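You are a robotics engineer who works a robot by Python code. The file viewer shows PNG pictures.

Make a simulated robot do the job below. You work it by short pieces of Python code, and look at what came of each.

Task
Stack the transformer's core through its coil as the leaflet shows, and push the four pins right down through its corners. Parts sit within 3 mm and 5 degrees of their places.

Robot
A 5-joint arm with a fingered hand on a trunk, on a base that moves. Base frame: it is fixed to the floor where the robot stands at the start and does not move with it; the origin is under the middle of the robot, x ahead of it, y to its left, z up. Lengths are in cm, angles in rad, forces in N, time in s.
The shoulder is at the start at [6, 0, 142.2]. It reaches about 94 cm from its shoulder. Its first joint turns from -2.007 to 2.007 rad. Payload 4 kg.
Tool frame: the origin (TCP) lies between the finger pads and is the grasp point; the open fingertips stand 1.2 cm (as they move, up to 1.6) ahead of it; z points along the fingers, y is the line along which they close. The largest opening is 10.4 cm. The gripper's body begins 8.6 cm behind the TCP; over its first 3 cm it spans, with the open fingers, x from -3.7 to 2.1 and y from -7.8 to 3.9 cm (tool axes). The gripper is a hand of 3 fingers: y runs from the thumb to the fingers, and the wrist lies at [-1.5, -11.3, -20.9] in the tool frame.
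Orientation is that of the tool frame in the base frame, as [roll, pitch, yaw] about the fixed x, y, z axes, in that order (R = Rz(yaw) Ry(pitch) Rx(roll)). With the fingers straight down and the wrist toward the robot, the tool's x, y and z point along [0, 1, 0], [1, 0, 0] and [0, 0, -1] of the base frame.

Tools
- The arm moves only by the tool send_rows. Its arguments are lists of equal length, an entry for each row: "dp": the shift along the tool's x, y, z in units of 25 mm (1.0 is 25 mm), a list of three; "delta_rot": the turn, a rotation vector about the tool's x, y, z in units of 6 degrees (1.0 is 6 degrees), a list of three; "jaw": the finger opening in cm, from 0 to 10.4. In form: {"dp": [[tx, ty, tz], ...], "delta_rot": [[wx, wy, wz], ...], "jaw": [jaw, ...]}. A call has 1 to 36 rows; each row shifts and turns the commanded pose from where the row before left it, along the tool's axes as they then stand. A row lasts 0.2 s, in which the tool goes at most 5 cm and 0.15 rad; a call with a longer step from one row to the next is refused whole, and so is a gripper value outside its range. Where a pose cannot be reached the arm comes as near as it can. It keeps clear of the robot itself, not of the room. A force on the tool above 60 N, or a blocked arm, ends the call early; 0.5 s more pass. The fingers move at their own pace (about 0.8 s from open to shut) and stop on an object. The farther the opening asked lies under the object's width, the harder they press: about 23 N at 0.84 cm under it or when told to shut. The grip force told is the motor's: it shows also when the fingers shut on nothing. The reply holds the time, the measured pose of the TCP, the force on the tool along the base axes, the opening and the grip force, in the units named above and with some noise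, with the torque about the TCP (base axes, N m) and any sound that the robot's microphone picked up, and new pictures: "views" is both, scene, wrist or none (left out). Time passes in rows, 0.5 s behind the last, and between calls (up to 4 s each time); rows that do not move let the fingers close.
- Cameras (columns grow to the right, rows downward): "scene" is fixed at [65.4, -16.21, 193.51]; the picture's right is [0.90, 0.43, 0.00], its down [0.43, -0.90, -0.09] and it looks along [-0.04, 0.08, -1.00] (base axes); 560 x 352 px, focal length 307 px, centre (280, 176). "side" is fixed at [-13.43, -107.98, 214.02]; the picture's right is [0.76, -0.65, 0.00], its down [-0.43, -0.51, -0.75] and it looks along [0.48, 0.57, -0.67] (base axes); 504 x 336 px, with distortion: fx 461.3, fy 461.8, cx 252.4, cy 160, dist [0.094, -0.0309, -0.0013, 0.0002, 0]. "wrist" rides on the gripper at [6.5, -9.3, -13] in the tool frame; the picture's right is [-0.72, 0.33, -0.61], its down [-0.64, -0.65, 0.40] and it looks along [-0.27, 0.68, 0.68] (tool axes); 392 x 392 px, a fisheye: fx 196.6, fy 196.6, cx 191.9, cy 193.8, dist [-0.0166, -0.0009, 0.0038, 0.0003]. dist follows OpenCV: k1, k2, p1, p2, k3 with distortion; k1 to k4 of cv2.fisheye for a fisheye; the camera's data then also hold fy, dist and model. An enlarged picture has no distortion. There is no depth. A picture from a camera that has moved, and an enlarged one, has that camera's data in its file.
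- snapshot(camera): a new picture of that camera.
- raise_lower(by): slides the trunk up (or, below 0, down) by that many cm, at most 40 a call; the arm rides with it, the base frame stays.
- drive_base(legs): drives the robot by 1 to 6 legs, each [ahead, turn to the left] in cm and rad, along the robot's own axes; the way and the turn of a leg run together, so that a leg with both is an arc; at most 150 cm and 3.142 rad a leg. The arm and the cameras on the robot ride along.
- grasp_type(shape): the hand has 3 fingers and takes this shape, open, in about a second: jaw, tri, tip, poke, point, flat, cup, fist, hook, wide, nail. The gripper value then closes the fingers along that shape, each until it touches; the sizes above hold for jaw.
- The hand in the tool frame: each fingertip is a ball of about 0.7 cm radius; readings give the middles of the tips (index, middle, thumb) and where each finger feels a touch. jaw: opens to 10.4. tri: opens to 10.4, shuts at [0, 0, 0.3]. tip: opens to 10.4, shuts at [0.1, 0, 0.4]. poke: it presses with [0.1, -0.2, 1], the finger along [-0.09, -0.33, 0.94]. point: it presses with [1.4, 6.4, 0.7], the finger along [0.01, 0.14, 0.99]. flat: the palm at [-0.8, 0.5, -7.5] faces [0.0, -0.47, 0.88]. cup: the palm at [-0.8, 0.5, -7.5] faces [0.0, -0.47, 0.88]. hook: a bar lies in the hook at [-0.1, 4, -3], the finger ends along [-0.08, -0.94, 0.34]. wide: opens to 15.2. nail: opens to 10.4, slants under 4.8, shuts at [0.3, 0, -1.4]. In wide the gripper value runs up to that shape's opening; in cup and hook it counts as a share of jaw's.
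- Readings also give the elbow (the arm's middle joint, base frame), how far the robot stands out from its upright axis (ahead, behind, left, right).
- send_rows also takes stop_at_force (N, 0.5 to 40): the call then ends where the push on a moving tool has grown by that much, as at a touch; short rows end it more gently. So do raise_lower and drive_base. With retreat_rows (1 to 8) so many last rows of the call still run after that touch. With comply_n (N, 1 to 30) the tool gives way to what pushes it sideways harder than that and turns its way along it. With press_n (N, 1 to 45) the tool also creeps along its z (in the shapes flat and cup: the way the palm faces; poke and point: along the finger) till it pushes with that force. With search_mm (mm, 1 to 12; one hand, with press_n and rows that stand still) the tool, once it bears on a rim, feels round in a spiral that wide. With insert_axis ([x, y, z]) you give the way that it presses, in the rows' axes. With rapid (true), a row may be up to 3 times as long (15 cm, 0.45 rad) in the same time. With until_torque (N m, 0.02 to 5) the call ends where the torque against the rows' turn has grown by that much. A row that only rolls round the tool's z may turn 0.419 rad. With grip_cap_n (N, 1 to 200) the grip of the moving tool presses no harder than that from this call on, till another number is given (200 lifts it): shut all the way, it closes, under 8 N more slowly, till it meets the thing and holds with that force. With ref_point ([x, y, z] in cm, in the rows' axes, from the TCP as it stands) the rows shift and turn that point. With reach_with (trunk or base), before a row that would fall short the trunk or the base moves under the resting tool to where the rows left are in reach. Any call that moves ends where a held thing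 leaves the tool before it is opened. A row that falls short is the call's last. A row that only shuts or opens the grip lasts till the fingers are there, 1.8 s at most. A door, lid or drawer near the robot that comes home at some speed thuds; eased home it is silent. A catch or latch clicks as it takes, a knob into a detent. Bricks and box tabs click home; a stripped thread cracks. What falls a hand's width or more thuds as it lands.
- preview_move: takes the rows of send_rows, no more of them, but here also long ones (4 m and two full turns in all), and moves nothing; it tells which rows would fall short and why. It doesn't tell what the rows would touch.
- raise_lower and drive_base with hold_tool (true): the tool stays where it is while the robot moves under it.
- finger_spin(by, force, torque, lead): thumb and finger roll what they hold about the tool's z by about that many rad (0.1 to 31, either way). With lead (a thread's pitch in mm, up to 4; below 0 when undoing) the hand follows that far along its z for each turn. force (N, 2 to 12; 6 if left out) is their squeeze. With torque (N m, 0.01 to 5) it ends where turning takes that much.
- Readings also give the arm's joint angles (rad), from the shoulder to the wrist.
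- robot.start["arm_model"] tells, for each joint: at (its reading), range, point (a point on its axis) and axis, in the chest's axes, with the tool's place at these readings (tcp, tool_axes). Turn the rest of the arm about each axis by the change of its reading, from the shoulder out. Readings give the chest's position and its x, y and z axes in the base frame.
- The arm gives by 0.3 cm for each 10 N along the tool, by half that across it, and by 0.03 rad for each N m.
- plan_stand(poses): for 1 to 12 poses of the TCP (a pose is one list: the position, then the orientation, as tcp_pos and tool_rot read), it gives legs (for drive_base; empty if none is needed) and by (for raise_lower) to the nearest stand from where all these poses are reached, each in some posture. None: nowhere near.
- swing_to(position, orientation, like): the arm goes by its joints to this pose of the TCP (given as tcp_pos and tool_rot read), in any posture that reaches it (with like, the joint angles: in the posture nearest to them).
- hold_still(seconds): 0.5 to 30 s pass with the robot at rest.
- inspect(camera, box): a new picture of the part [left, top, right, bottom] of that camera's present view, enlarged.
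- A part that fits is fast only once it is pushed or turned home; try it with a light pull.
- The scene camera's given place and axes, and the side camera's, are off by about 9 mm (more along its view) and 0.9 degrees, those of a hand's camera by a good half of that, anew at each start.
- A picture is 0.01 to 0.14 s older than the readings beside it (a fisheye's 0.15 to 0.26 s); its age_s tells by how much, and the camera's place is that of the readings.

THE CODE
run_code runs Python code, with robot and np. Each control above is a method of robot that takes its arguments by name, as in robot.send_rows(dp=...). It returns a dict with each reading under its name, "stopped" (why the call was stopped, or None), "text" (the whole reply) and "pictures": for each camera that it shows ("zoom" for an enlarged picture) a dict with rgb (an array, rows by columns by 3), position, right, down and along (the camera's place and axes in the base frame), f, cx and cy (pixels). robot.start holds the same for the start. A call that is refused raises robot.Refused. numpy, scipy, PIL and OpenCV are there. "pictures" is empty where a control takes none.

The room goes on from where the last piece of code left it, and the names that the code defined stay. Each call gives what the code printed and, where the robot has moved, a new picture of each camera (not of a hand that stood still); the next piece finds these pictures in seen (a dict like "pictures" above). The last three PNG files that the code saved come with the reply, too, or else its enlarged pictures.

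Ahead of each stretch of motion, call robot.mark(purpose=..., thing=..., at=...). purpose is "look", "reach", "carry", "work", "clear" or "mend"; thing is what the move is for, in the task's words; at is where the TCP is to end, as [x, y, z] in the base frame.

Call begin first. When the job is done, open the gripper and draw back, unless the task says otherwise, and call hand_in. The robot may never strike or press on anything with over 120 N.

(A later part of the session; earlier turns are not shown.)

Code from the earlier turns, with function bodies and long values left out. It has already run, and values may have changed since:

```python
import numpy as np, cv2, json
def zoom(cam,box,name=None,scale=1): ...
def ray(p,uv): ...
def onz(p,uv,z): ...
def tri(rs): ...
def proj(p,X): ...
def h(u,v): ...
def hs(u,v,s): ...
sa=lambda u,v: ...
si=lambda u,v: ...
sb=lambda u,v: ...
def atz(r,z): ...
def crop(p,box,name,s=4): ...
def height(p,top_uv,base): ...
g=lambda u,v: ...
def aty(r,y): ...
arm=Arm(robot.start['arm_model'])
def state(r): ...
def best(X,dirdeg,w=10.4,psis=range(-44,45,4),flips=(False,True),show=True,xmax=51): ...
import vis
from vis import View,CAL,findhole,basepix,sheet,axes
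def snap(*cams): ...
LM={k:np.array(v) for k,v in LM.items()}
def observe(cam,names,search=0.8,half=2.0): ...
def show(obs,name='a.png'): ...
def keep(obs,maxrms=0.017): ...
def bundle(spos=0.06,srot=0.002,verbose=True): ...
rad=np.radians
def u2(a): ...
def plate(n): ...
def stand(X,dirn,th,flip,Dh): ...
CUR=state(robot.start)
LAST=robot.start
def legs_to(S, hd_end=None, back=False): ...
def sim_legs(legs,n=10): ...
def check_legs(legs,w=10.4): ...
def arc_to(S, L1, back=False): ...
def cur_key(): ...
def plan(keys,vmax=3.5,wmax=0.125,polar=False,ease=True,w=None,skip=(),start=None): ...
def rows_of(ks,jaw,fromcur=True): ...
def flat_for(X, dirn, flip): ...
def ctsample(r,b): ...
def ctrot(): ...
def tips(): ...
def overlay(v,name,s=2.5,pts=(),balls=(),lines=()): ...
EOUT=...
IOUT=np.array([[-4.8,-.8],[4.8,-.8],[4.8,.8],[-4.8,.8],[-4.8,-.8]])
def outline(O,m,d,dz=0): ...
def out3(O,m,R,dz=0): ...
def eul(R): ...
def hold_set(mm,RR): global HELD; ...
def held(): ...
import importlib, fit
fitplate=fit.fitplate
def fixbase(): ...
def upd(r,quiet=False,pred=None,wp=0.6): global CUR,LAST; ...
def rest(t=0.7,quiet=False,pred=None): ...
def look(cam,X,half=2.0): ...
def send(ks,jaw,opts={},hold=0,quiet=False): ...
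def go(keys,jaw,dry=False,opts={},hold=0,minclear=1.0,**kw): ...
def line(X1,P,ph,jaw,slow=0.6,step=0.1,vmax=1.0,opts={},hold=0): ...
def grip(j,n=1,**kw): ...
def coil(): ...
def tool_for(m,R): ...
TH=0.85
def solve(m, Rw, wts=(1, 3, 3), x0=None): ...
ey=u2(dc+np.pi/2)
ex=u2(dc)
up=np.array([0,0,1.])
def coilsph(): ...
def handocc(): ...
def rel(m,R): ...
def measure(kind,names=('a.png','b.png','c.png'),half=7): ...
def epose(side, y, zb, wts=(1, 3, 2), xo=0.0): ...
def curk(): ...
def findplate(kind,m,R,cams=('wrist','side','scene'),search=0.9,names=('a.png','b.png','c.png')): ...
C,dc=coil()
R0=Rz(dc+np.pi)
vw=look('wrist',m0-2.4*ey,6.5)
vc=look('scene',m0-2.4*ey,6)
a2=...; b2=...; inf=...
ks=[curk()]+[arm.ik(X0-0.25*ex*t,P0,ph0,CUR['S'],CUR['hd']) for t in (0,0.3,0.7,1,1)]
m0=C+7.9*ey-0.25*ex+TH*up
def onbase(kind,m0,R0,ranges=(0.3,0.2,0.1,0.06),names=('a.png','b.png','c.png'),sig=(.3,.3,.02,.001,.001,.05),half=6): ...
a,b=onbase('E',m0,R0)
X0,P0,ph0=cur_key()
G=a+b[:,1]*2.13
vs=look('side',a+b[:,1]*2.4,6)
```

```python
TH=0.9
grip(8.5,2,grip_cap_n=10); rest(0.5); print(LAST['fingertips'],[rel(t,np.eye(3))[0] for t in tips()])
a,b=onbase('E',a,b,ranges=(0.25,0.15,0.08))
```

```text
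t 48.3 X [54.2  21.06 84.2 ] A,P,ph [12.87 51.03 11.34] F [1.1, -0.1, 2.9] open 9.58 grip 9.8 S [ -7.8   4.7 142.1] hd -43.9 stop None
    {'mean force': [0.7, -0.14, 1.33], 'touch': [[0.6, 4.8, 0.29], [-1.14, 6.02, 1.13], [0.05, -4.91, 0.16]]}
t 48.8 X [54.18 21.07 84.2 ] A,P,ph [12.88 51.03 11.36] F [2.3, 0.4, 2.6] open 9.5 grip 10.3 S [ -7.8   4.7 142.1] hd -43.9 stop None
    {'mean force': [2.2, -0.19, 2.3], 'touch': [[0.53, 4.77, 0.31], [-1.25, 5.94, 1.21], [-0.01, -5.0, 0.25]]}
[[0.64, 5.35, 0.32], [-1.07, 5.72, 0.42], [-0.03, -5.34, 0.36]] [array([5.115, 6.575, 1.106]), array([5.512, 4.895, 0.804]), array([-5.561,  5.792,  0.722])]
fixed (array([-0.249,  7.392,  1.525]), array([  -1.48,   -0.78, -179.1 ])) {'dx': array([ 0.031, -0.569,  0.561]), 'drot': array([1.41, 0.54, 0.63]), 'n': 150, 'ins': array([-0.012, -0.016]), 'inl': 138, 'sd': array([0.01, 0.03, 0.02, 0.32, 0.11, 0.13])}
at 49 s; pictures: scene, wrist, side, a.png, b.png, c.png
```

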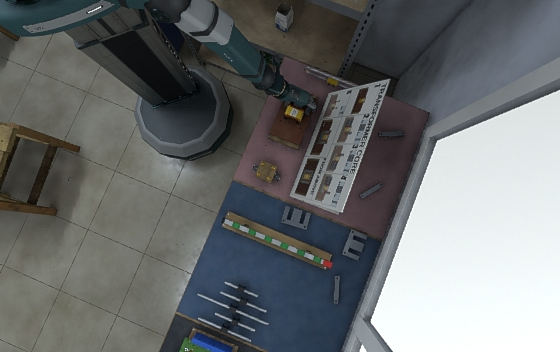

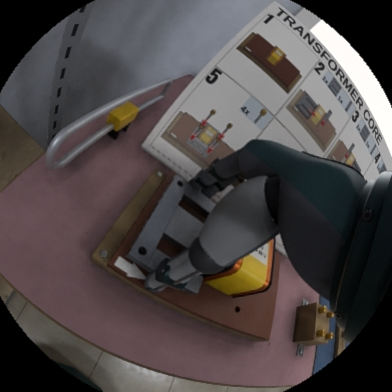

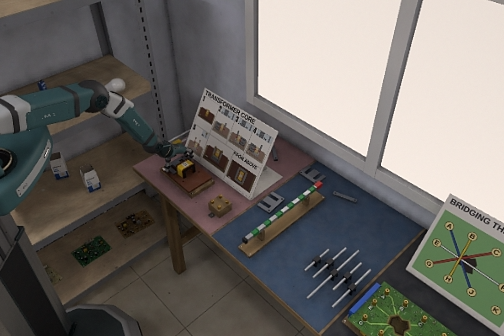

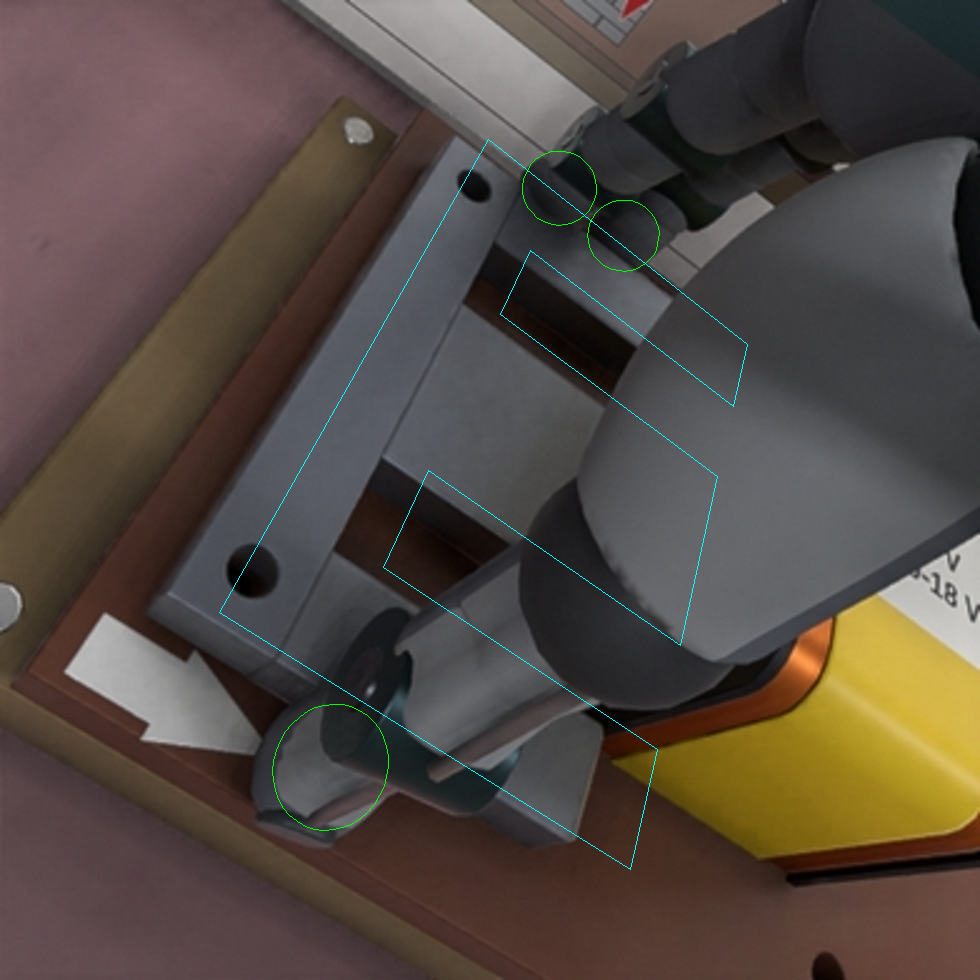

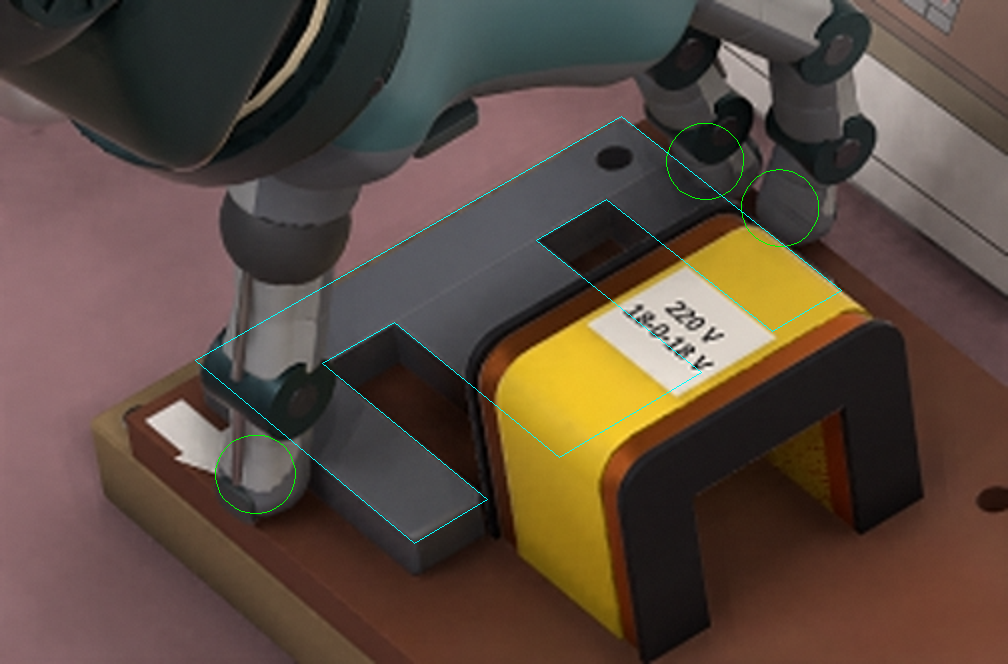

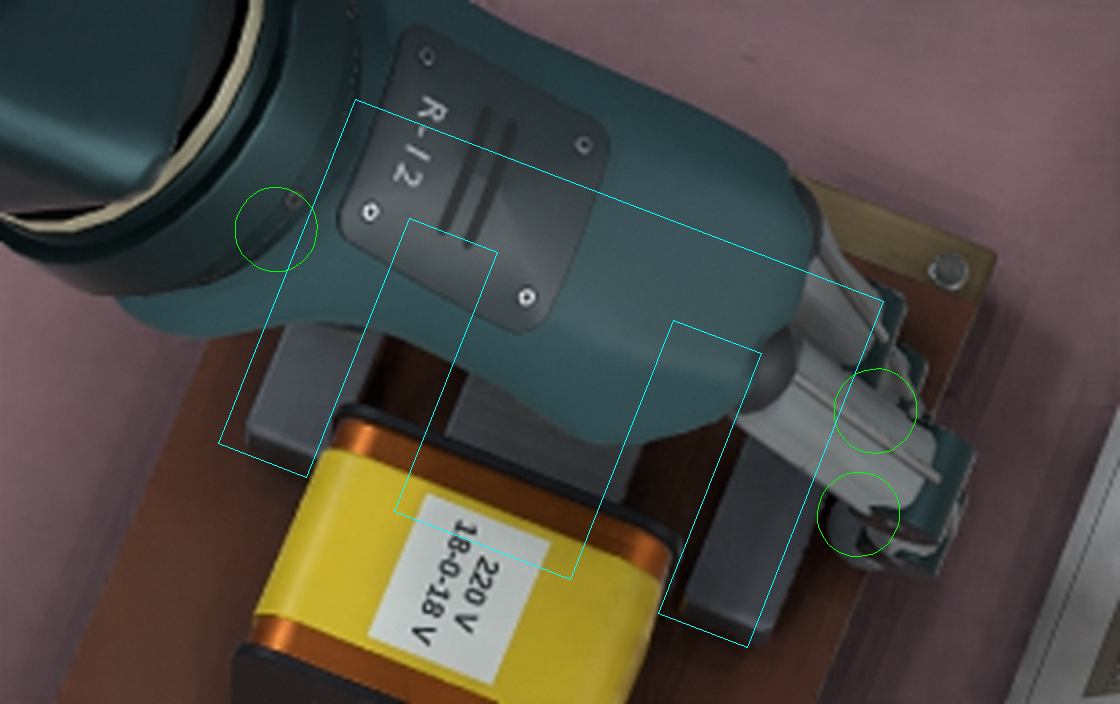

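```python
src=open('/workdir/fit.py').read()
src=src.replace("def f(x): return np.concatenate([(((v.proj(W(x,P-N*(x[6]*(1-H)+x[7]*H)[:,None]))-u)*nn).sum(1))[gd]/0.5 for v,gd,u,nn in M]+[x/sig])",
"def f(x):\n            r=np.concatenate([(((v.proj(W(x,P-N*(x[6]*(1-H)+x[7]*H)[:,None]))-u)*nn).sum(1))[gd]/0.5 for v,gd,u,nn in M])\n            return np.concatenate([np.sign(r)*1.5*np.sqrt(np.log1p((r/1.5)**2))*0.6,x/sig])")
src=src.replace("least_squares(f,x,loss='cauchy',f_scale=1.5)","least_squares(f,x)").replace("<1.5).sum()","<0.75).sum()")
open('/workdir/fit.py','w').write(src); importlib.reload(fit); fitplate=fit.fitplate
def onbase(kind,m0,R0,ranges=(0.3,0.2,0.1,0.06),names=('a.png','b.png','c.png'),sig=(.3,.3,.01,.0005,.0005,.05),half=6):
    snap('scene','side'); cen=m0+R0[:,1]*(2.4 if kind=='E' else 0); vs=look('side',cen,half); vc=look('scene',cen,half); O=EOUT if kind=='E' else IOUT
    occ=np.vstack([coilsph(),handocc()])
    a,b,inf=fitplate([vs,vc],kind,m0,R0,sig=sig,ranges=ranges,occl=occ); print('fixed',rel(a,b),inf)
    vw=look('wrist',cen,half+0.5)
    for v,n,s in zip((vw,vs,vc),names,(2.5,2,2)):
        if n and v: overlay(v,n,s,lines=[out3(O,a,b)],balls=tips())
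    return a,b
a,b=onbase('E',C+7.96*ey+0.1*ex+0.93*up,R0)
vw=look('wrist',a+b[:,1]*2.4,6.5); aw,bw,inf=fitplate([vw],'E',a,b,sig=(.3,.3,.3,.02,.02,.05)); print('wrist',rel(aw,bw),inf)
```

```text
Traceback (most recent call last):
  File "code41", line 6, in <module>
    open('/workdir/fit.py','w').write(src); importlib.reload(fit); fitplate=fit.fitplate
                                            ~~~~~~~~~~~~~~~~^^^^^
ImportError: module fit not in sys.modules
at 49 s; pictures: none, as the robot has not moved
```

```python
_ns={'vis':vis}; exec(open('/workdir/fit.py').read().replace('import vis\n',''),_ns); fitplate=_ns['fitplate']
def onbase(kind,m0,R0,ranges=(0.3,0.2,0.1,0.06),names=('a.png','b.png','c.png'),sig=(.3,.3,.01,.0005,.0005,.05),half=6):
    snap('scene','side'); cen=m0+R0[:,1]*(2.4 if kind=='E' else 0); vs=look('side',cen,half); vc=look('scene',cen,half); O=EOUT if kind=='E' else IOUT
    occ=np.vstack([coilsph(),handocc()])
    a,b,inf=fitplate([vs,vc],kind,m0,R0,sig=sig,ranges=ranges,occl=occ); print('fixed',rel(a,b),inf)
    vw=look('wrist',cen,half+0.5)
    for v,n,s in zip((vw,vs,vc),names,(2.5,2,2)):
        if n and v: overlay(v,n,s,lines=[out3(O,a,b)],balls=tips())
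    return a,b
a,b=onbase('E',C+7.96*ey+0.1*ex+0.93*up,R0)
vw=look('wrist',a+b[:,1]*2.4,6.5); aw,bw,inf=fitplate([vw],'E',a,b,sig=(.3,.3,.3,.02,.02,.05)); print('wrist',rel(aw,bw),inf)
```

```text
fixed (array([0.076, 7.968, 0.949]), array([   0.01,   -0.02, -179.92])) {'dx': array([-0.024,  0.007,  0.019]), 'drot': array([-0.01,  0.02,  0.08]), 'n': 174, 'ins': array([-0.012, -0.011]), 'inl': 159, 'sd': array([0.01, 0.01, 0.01, 0.03, 0.03, 0.11])}
wrist (array([-0.141,  7.926,  0.965]), array([   0.3 ,    0.49, -179.5 ])) {'dx': array([-0.215, -0.054,  0.016]), 'drot': array([-0.26, -0.53,  0.42]), 'n': 207, 'ins': array([ 0.006, -0.004]), 'inl': 203, 'sd': array([0.03, 0.01, 0.05, 0.24, 0.31, 0.08])}
at 49 s; pictures: a.png, b.png, c.png
```

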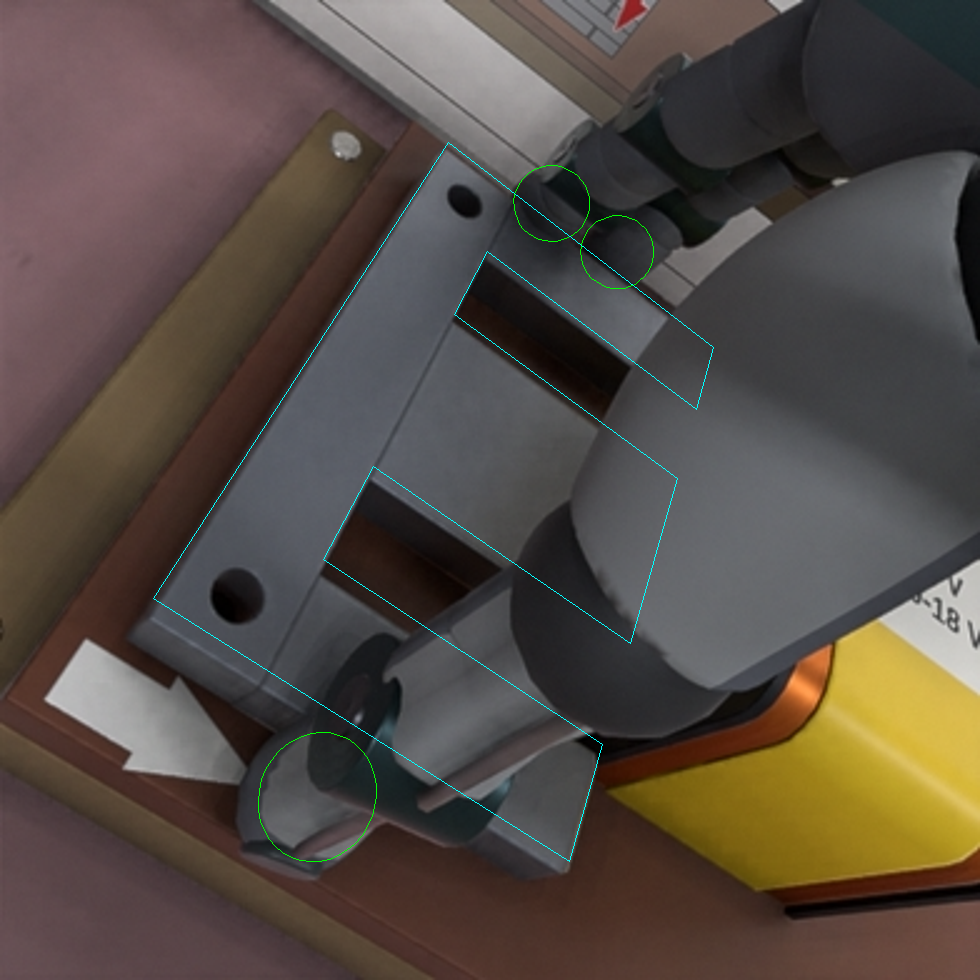

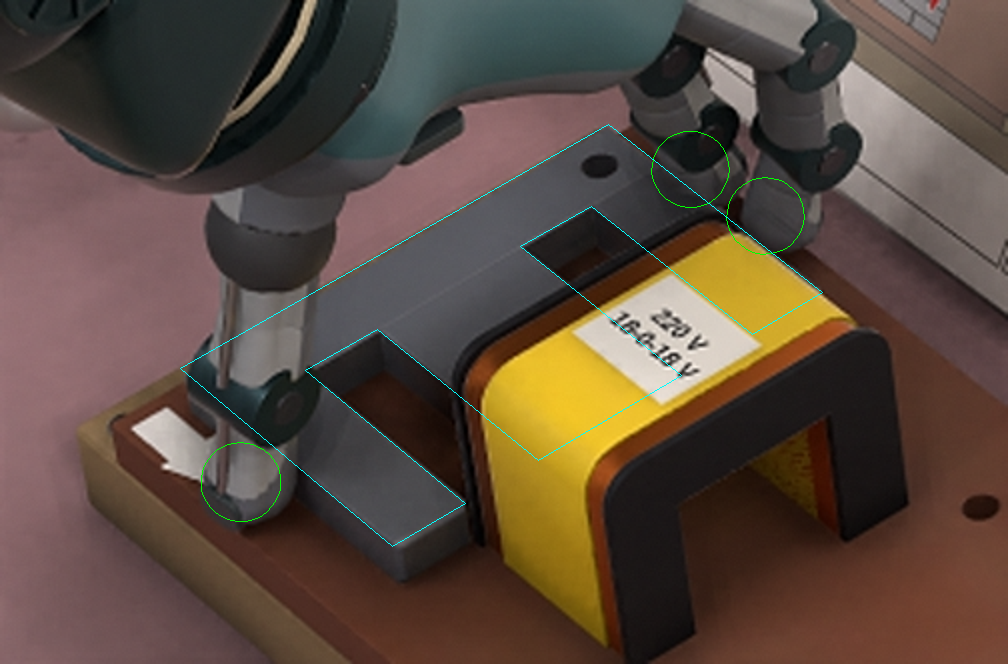

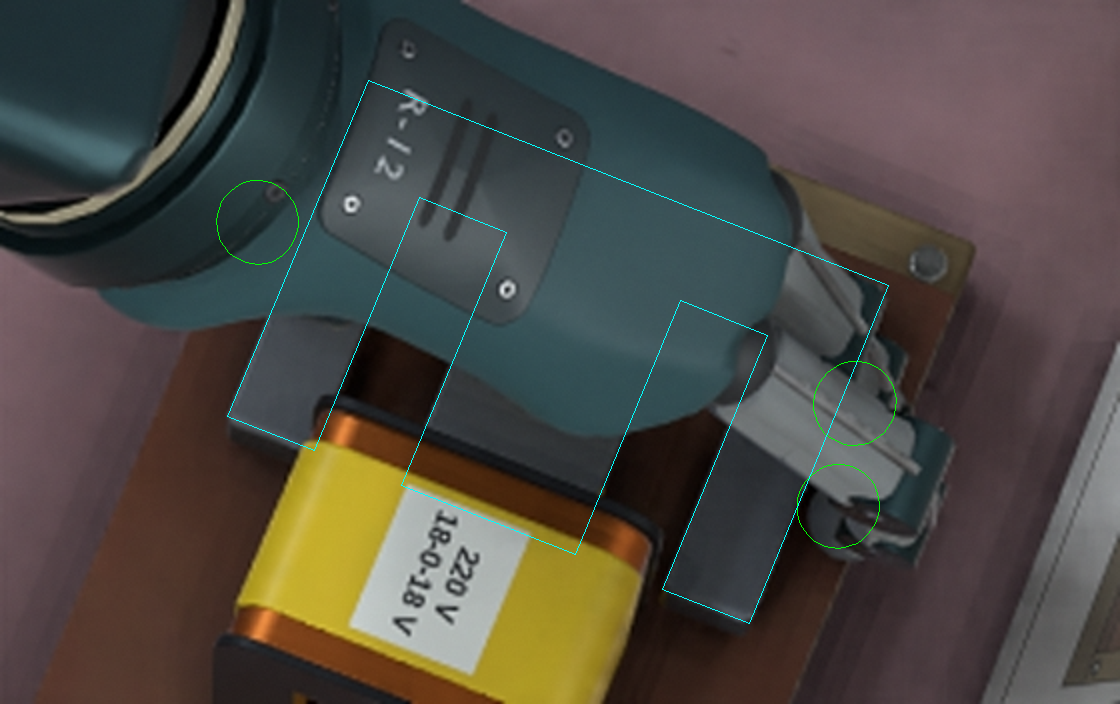

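```python
hold_set(a,b); X0,P0,ph0=cur_key()
robot.mark(purpose='carry',thing='E plate for layer 1',at=(X0+[0,0,0.3]).tolist())
send([curk()]+[arm.ik(X0+up*z,P0,ph0,CUR['S'],CUR['hd']) for z in (0.15,0.3)],8.5); rest(0.6); print(LAST['fingertips'])
w_,f_=measure('E')
```

```text
t 49.4 X [54.18 21.08 84.46] A,P,ph [12.85 51.06 11.36] F [4.1, 0.2, -3.0] open 9.5 grip 9.8 S [ -7.7   4.7 142.2] hd -43.9 stop None
    {'touch': [[0.58, 4.95, 0.34], [-1.27, 5.97, 1.22], [0.02, -4.79, 0.14]]}
   miss [ 0.    0.02 -0.2 ] [-0.    0.02  0.01]
t 50.0 X [54.18 21.09 84.4 ] A,P,ph [12.87 51.09 11.37] F [3.7, 1.7, -2.7] open 9.5 grip 9.5 S [ -7.7   4.7 142.2] hd -43.9 stop None
    {'mean force': [4.17, 0.2, -2.82], 'touch': [[0.66, 4.87, 0.29], [-1.31, 6.04, 1.19], [-0.03, -4.75, 0.12]]}
[[0.65, 5.41, 0.43], [-1.08, 5.75, 0.38], [0.02, -5.28, 0.28]]
wrist (array([-0.091,  7.937,  1.096]), array([   0.18,    0.73, -179.11])) {'dx': array([-0.164, -0.052, -0.051]), 'drot': array([-0.12, -0.81,  0.82]), 'n': 214, 'ins': array([ 0.007, -0.003]), 'inl': 208, 'sd': array([0.03, 0.01, 0.05, 0.24, 0.31, 0.08])}
fixed (array([0.031, 7.847, 1.009]), array([   0.17,    0.33, -179.09])) {'dx': array([ 0.127, -0.083, -0.087]), 'drot': array([-0.02,  0.4 ,  0.03]), 'n': 180, 'ins': array([-0.009, -0.01 ]), 'inl': 161, 'sd': array([0.01, 0.02, 0.01, 0.15, 0.1 , 0.08])}
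at 50 s; pictures: scene, wrist, side, a.png, b.png, c.png
```

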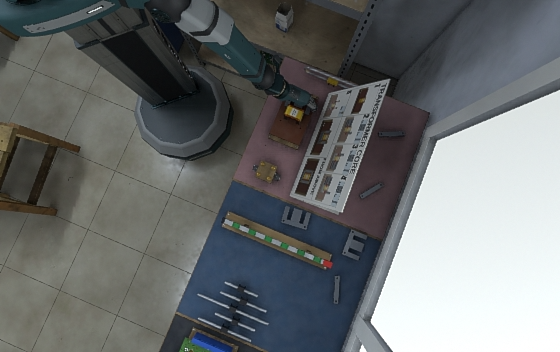

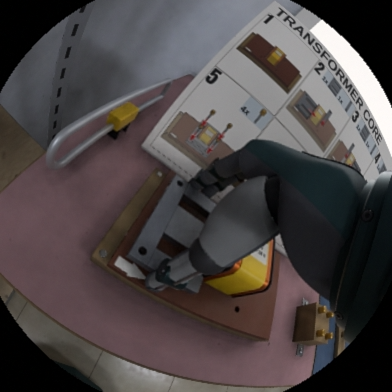

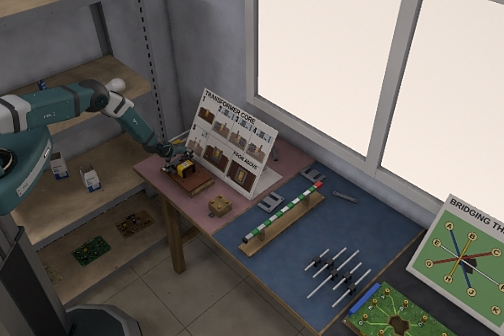

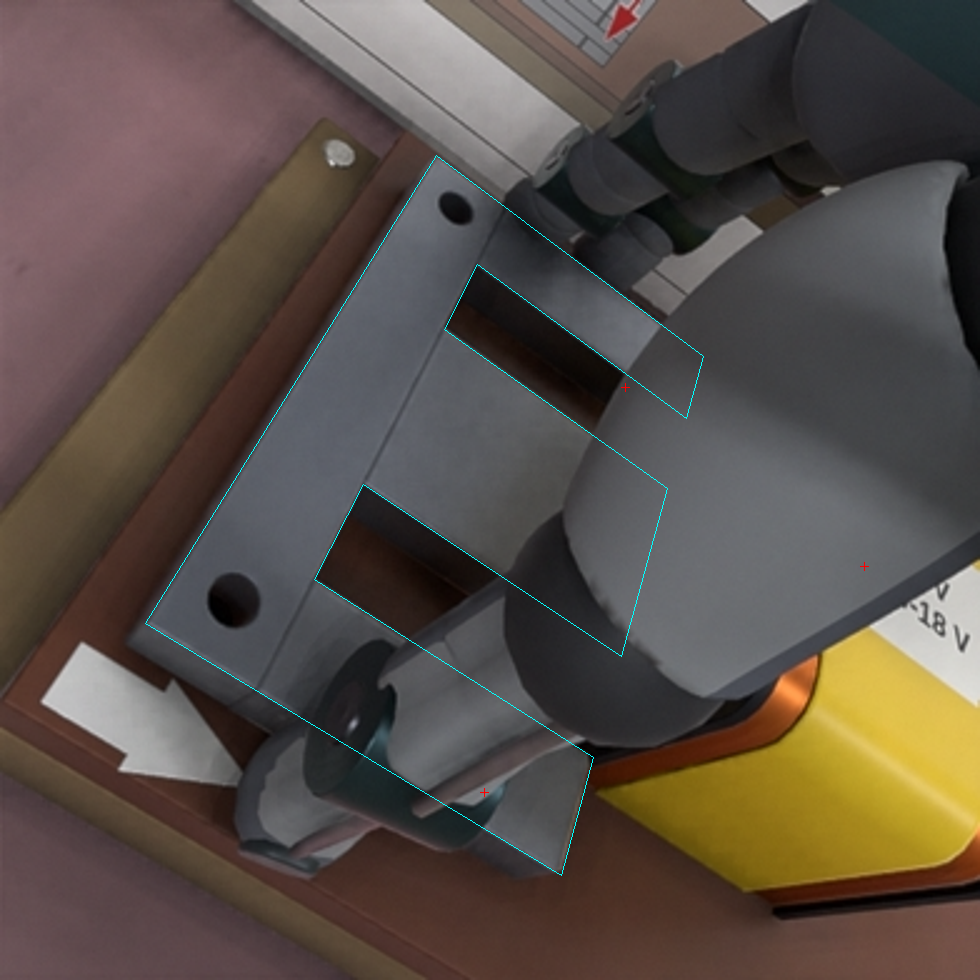

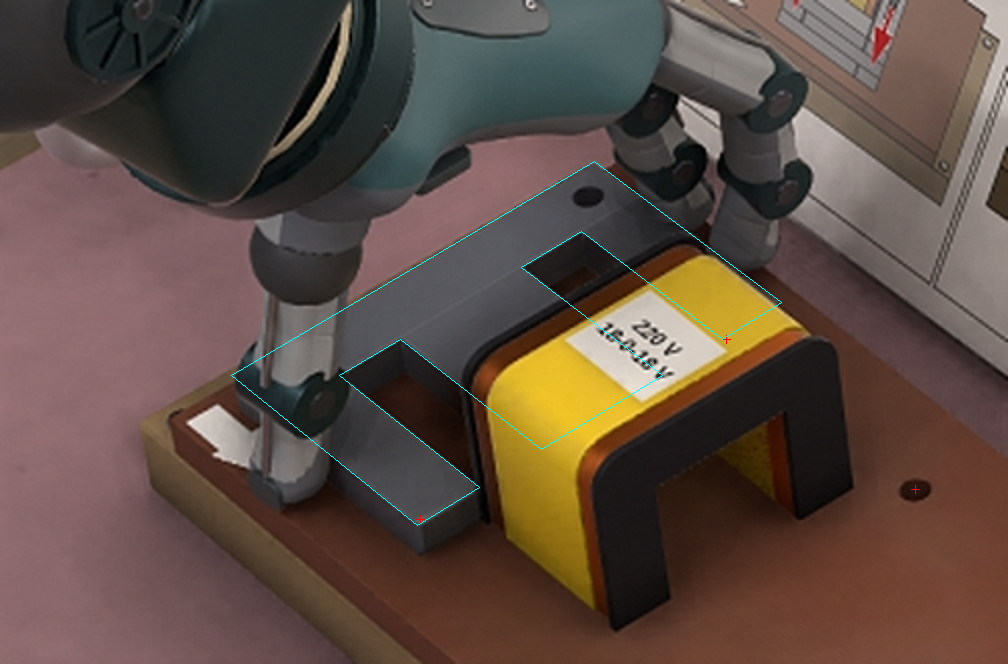

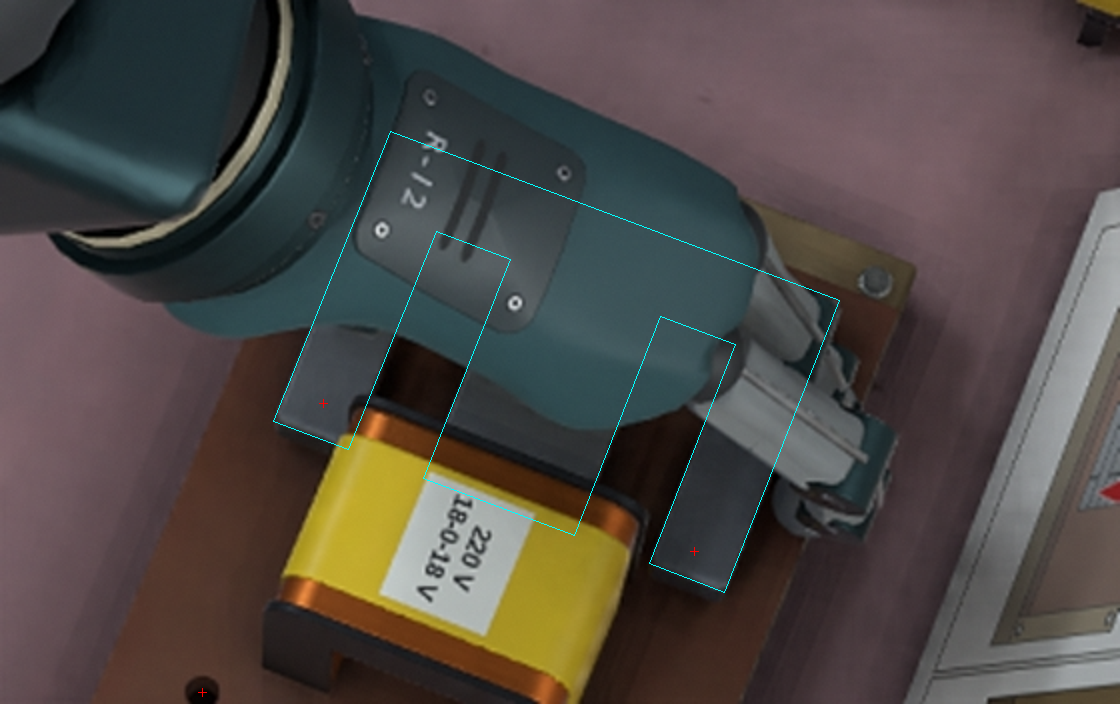

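```python
hold_set(*f_); X0,P0,ph0=cur_key()
robot.mark(purpose='carry',thing='E plate for layer 1',at=(X0+[0,0.2,0.3]).tolist())
send([curk()]+[arm.ik(X0+(0.3*up+0.2*ey)*z,P0,ph0,CUR['S'],CUR['hd']) for z in (0.5,1)],8.5); rest(0.6); print(LAST['fingertips'])
w_,f_=measure('E',names=(None,'b.png','c.png'))
```

```text
t 50.9 X [54.14 21.28 84.68] A,P,ph [13.03 51.09 11.4 ] F [0.0, 0.3, -4.2] open 9.31 grip 10.1 S [ -7.7   4.7 142.2] hd -43.9 stop None
    {'touch': [[0.54, 4.8, 0.35], [-1.04, 4.84, 0.41], [0.06, -4.83, -0.06]]}
   miss [-0.14 -0.02 -0.1 ] [ 0.01  0.01 -0.03]
t 51.5 X [54.1  21.28 84.66] A,P,ph [13.01 51.08 11.44] F [0.4, 0.7, -4.0] open 9.3 grip 10.1 S [ -7.7   4.7 142.2] hd -43.9 stop None
    {'mean force': [0.46, 0.28, -2.92], 'touch': [[0.68, 4.8, 0.29], [-1.08, 4.84, 0.46], [0.03, -4.76, 0.08]]}
[[0.57, 5.3, 0.39], [-1.07, 5.41, 0.43], [-0.04, -5.4, 0.3]]
wrist (array([-0.209,  8.108,  1.389]), array([  -2.49,    0.71, -178.92])) {'dx': array([-0.172,  0.055,  0.118]), 'drot': array([ 2.64, -0.18,  0.1 ]), 'n': 211, 'ins': array([ 0.007, -0.002]), 'inl': 199, 'sd': array([0.03, 0.01, 0.05, 0.25, 0.32, 0.09])}
fixed (array([-0.172,  8.021,  1.373]), array([  -2.34,    0.21, -178.98])) {'dx': array([ 0.042, -0.085, -0.016]), 'drot': array([-0.19,  0.49, -0.06]), 'n': 202, 'ins': array([-0.005, -0.009]), 'inl': 186, 'sd': array([0.01, 0.01, 0.01, 0.15, 0.1 , 0.08])}
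at 51 s; pictures: scene, wrist, side, b.png, c.png
```

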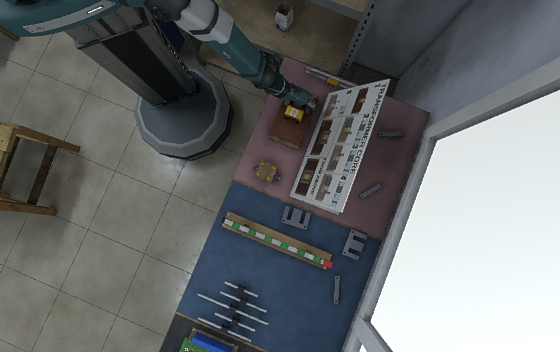

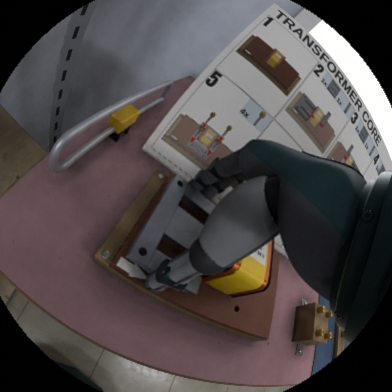

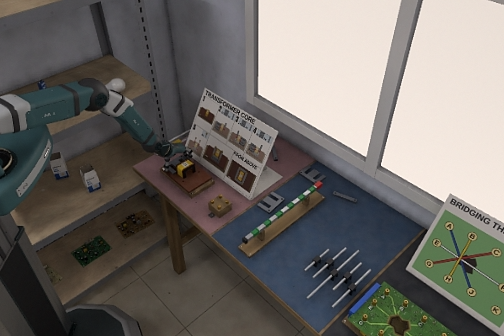

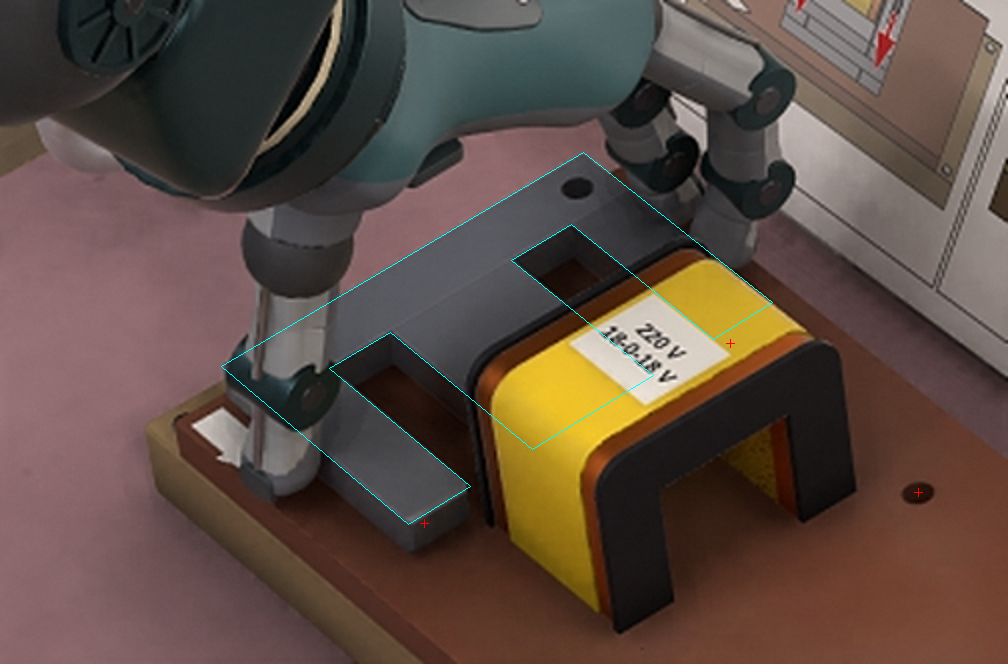

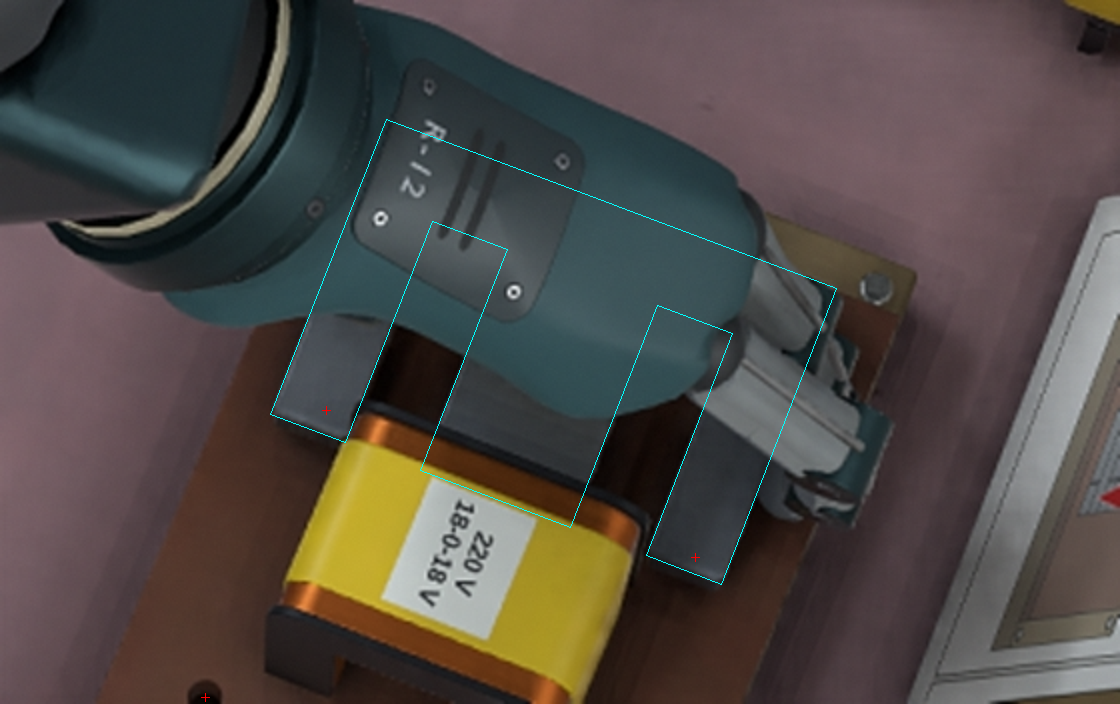

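```python
hold_set(*f_)
seq=[(y,0.3) for y in [8.0]+list(np.arange(7.85,7.4,-0.15))+list(np.arange(7.2,3.7,-0.3))+[3.6,3.45,3.3]]
ks=[epose(1,y,z) for y,z in seq]; print([(k['err'].tolist()) for k in ks[::5]],ks[-1]['err'],len(ks),all(k['ok'] for k in ks),ks[0]['X']-CUR['X'])
robot.mark(purpose='carry',thing='E plate for layer 1',at=ks[-1]['X'].tolist())
send([curk()]+ks,8.5,opts=dict(stop_at_force=4)); rest(0.6)
w_,f_=measure('E')
```

```text
[[-2.67, -0.06, 0.51], [-2.03, -0.04, 0.39], [-1.15, -0.02, 0.22], [-0.27, -0.0, 0.05]] [ 0.08  0.   -0.01] 19 True [ 0.107 -0.016  0.081]
t 55.7 X [54.5  16.59 84.56] A,P,ph [ 9.03 51.63  7.68] F [-0.3, -0.2, -2.3] open 9.26 grip 10.2 S [ -7.7   4.7 142.3] hd -43.9 stop None
    {'touch': [[0.64, 4.91, 0.34], [-1.1, 4.84, 0.36], [0.0, -4.8, -0.07]]}
   miss [-0.01  0.02 -0.09] [ 0.01  0.04 -0.01]
t 56.3 X [54.51 16.6  84.53] A,P,ph [ 9.06 51.68  7.73] F [0.1, -0.1, -3.9] open 9.26 grip 10.4 S [ -7.7   4.7 142.3] hd -43.9 stop None
    {'mean force': [0.21, 0.11, -3.34], 'touch': [[0.58, 4.78, 0.31], [-1.18, 4.84, 0.41], [-0.04, -4.76, 0.0]]}
wrist (array([-0.114,  3.399,  1.244]), array([   1.69,    0.1 , -179.83])) {'dx': array([-0.125,  0.081,  0.087]), 'drot': array([-1.64, -0.28,  0.2 ]), 'n': 185, 'ins': array([ 0.018, -0.004]), 'inl': 168, 'sd': array([0.05, 0.02, 0.08, 0.3 , 0.46, 0.11])}
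fixed (array([-0.067,  3.395,  1.161]), array([   1.52,    0.03, -179.87])) {'dx': array([ 0.047, -0.001, -0.084]), 'drot': array([ 0.17,  0.07, -0.04]), 'n': 71, 'ins': array([-0.009,  0.   ]), 'inl': 42, 'sd': array([0.01, 0.03, 0.02, 0.16, 0.14, 0.11])}
at 56 s; pictures: scene, wrist, side, a.png, b.png, c.png
```

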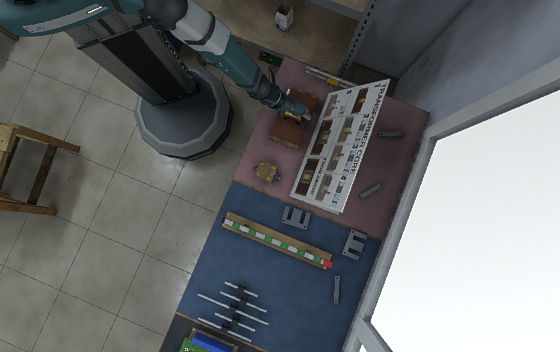

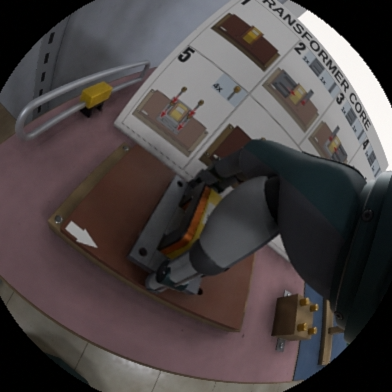

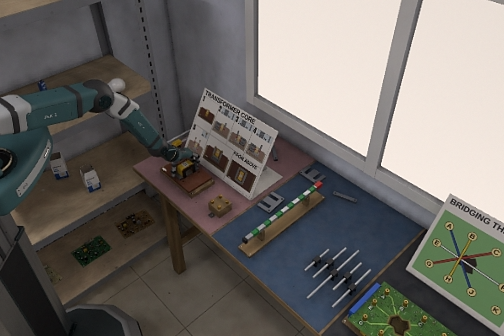

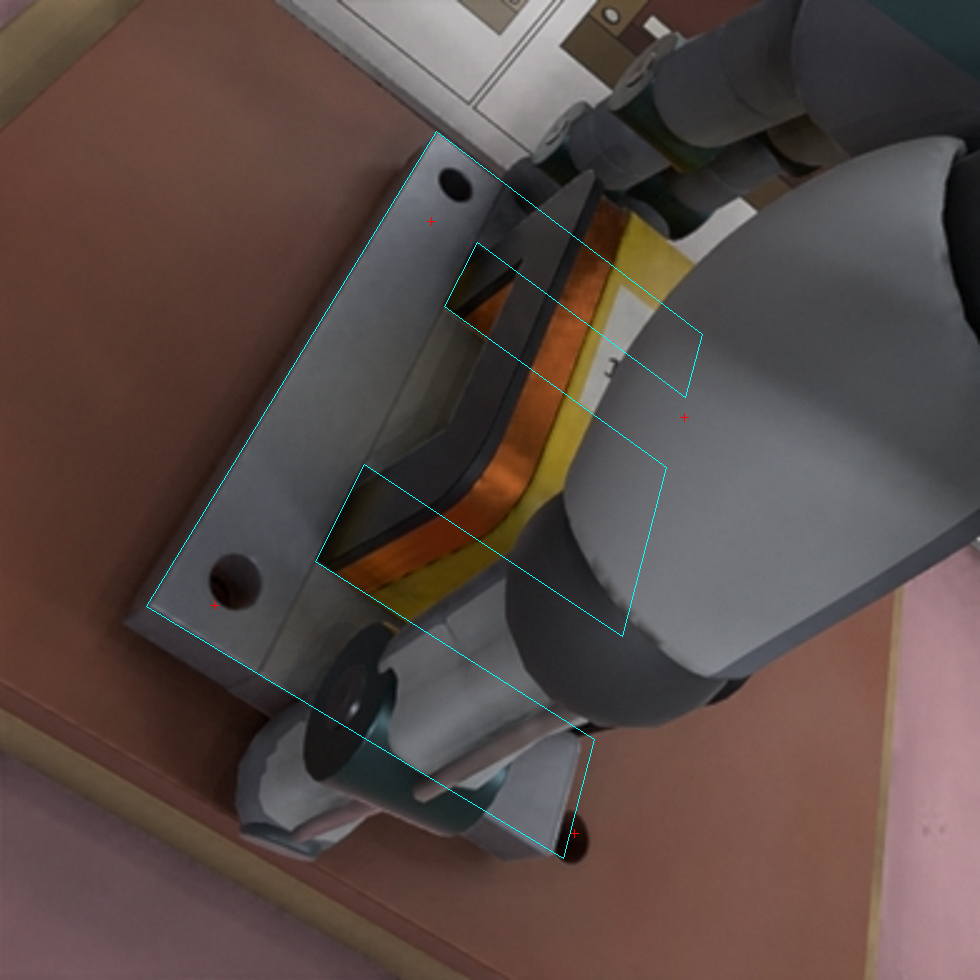

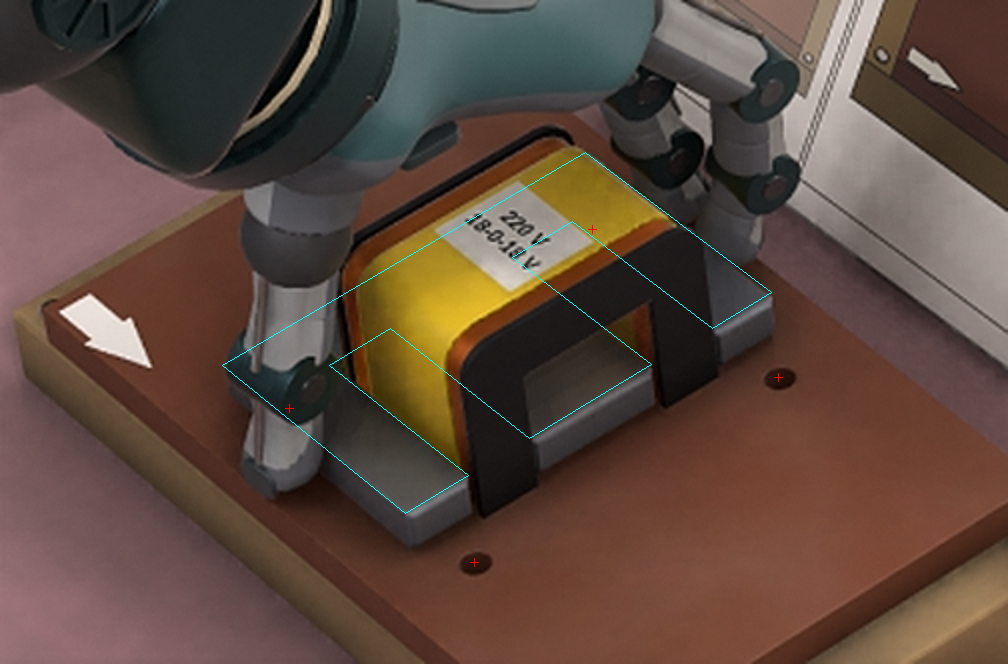

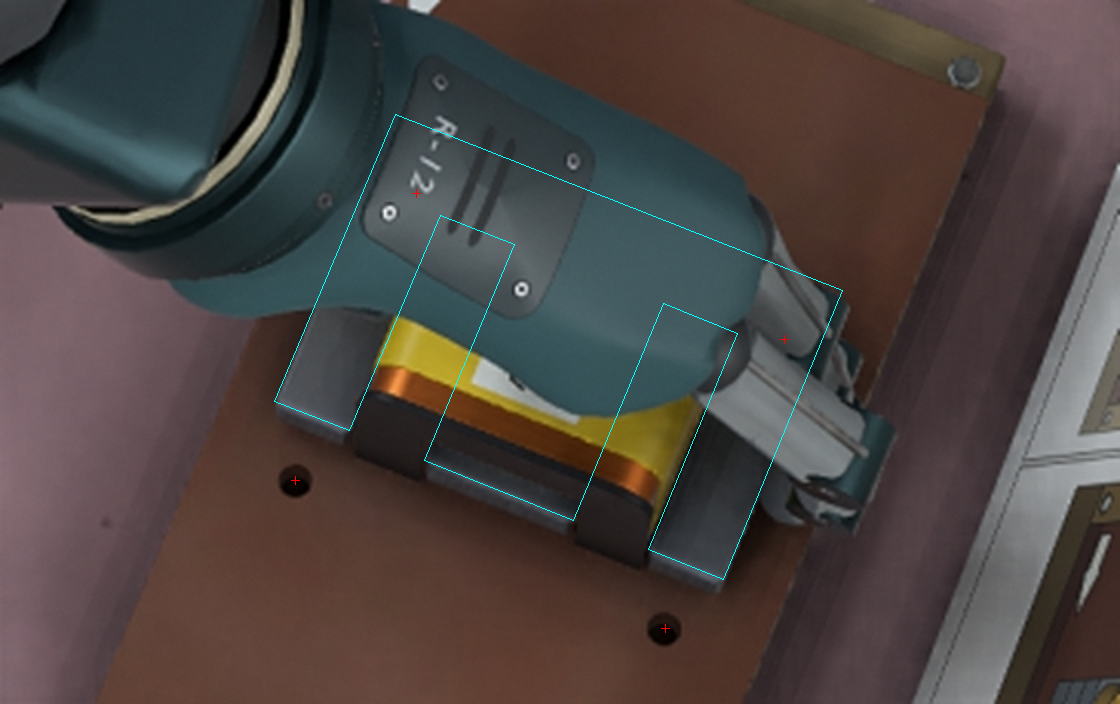

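```python
X0,P0,ph0=cur_key(); d=-0.19*ey+0.07*ex
robot.mark(purpose='carry',thing='E plate for layer 1',at=(X0+d-0.33*up).tolist())
send([curk()]+[arm.ik(X0+v,P0,ph0,CUR['S'],CUR['hd']) for v in (d*0.6,d-0.06*up,d-0.16*up,d-0.26*up,d-0.34*up)],8.5); rest(0.6)
a,b=onbase('E',C+3.2*ey+0.93*up,R0,ranges=(0.2,0.1,0.08))
vw=look('wrist',a+b[:,1]*2.4,6.5); aw,bw,inf=fitplate([vw],'E',a,b,sig=(.3,.3,.3,.01,.01,.05),occl=coilsph()); print('wrist',rel(aw,bw),inf)
o=observe('wrist',['Hnr'],search=0.5); print([(q['k'],(q['C']-LM[q['k']]).round(3),q['rms']) for q in o])
```

```text
t 57.8 X [54.56 16.42 84.24] A,P,ph [ 8.89 51.68  7.7 ] F [0.3, -0.1, -2.5] open 9.2 grip 10.4 S [ -7.7   4.7 142.3] hd -43.9 stop None
    {'touch': [[0.61, 4.78, 0.43], [-1.34, 5.13, 0.75], [0.05, -4.74, 0.03]]}
   miss [-0.12  0.05  0.23] [-0.02 -0.    0.03]
t 58.4 X [54.52 16.44 84.31] A,P,ph [ 8.91 51.68  7.65] F [0.3, 0.9, -2.1] open 9.2 grip 9.9 S [ -7.7   4.7 142.3] hd -43.9 stop None
    {'mean force': [-0.01, -0.41, -2.38], 'touch': [[0.54, 4.77, 0.33], [-1.24, 5.12, 0.83], [0.12, -4.84, 0.12]]}
fixed (array([0.12 , 3.112, 0.944]), array([  0.01,  -0.  , 178.74])) {'dx': array([ 0.125, -0.081,  0.014]), 'drot': array([-0.01,  0.  , -1.26]), 'n': 83, 'ins': array([-0.035,  0.   ]), 'inl': 54, 'sd': array([0.02, 0.04, 0.01, 0.03, 0.03, 0.28])}
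wrist (array([-0.102,  3.304,  1.007]), array([ -0.32,  -0.13, 179.79])) {'dx': array([-0.232,  0.18 ,  0.064]), 'drot': array([0.32, 0.14, 1.05]), 'n': 157, 'ins': array([ 0.011, -0.002]), 'inl': 144, 'sd': array([0.04, 0.01, 0.07, 0.35, 0.4 , 0.1 ])}
[('Hnr', array([-0.154,  0.063,  0.   ]), np.float64(0.04368862158533791))]
at 58 s; pictures: scene, wrist, side, a.png, b.png, c.png
```

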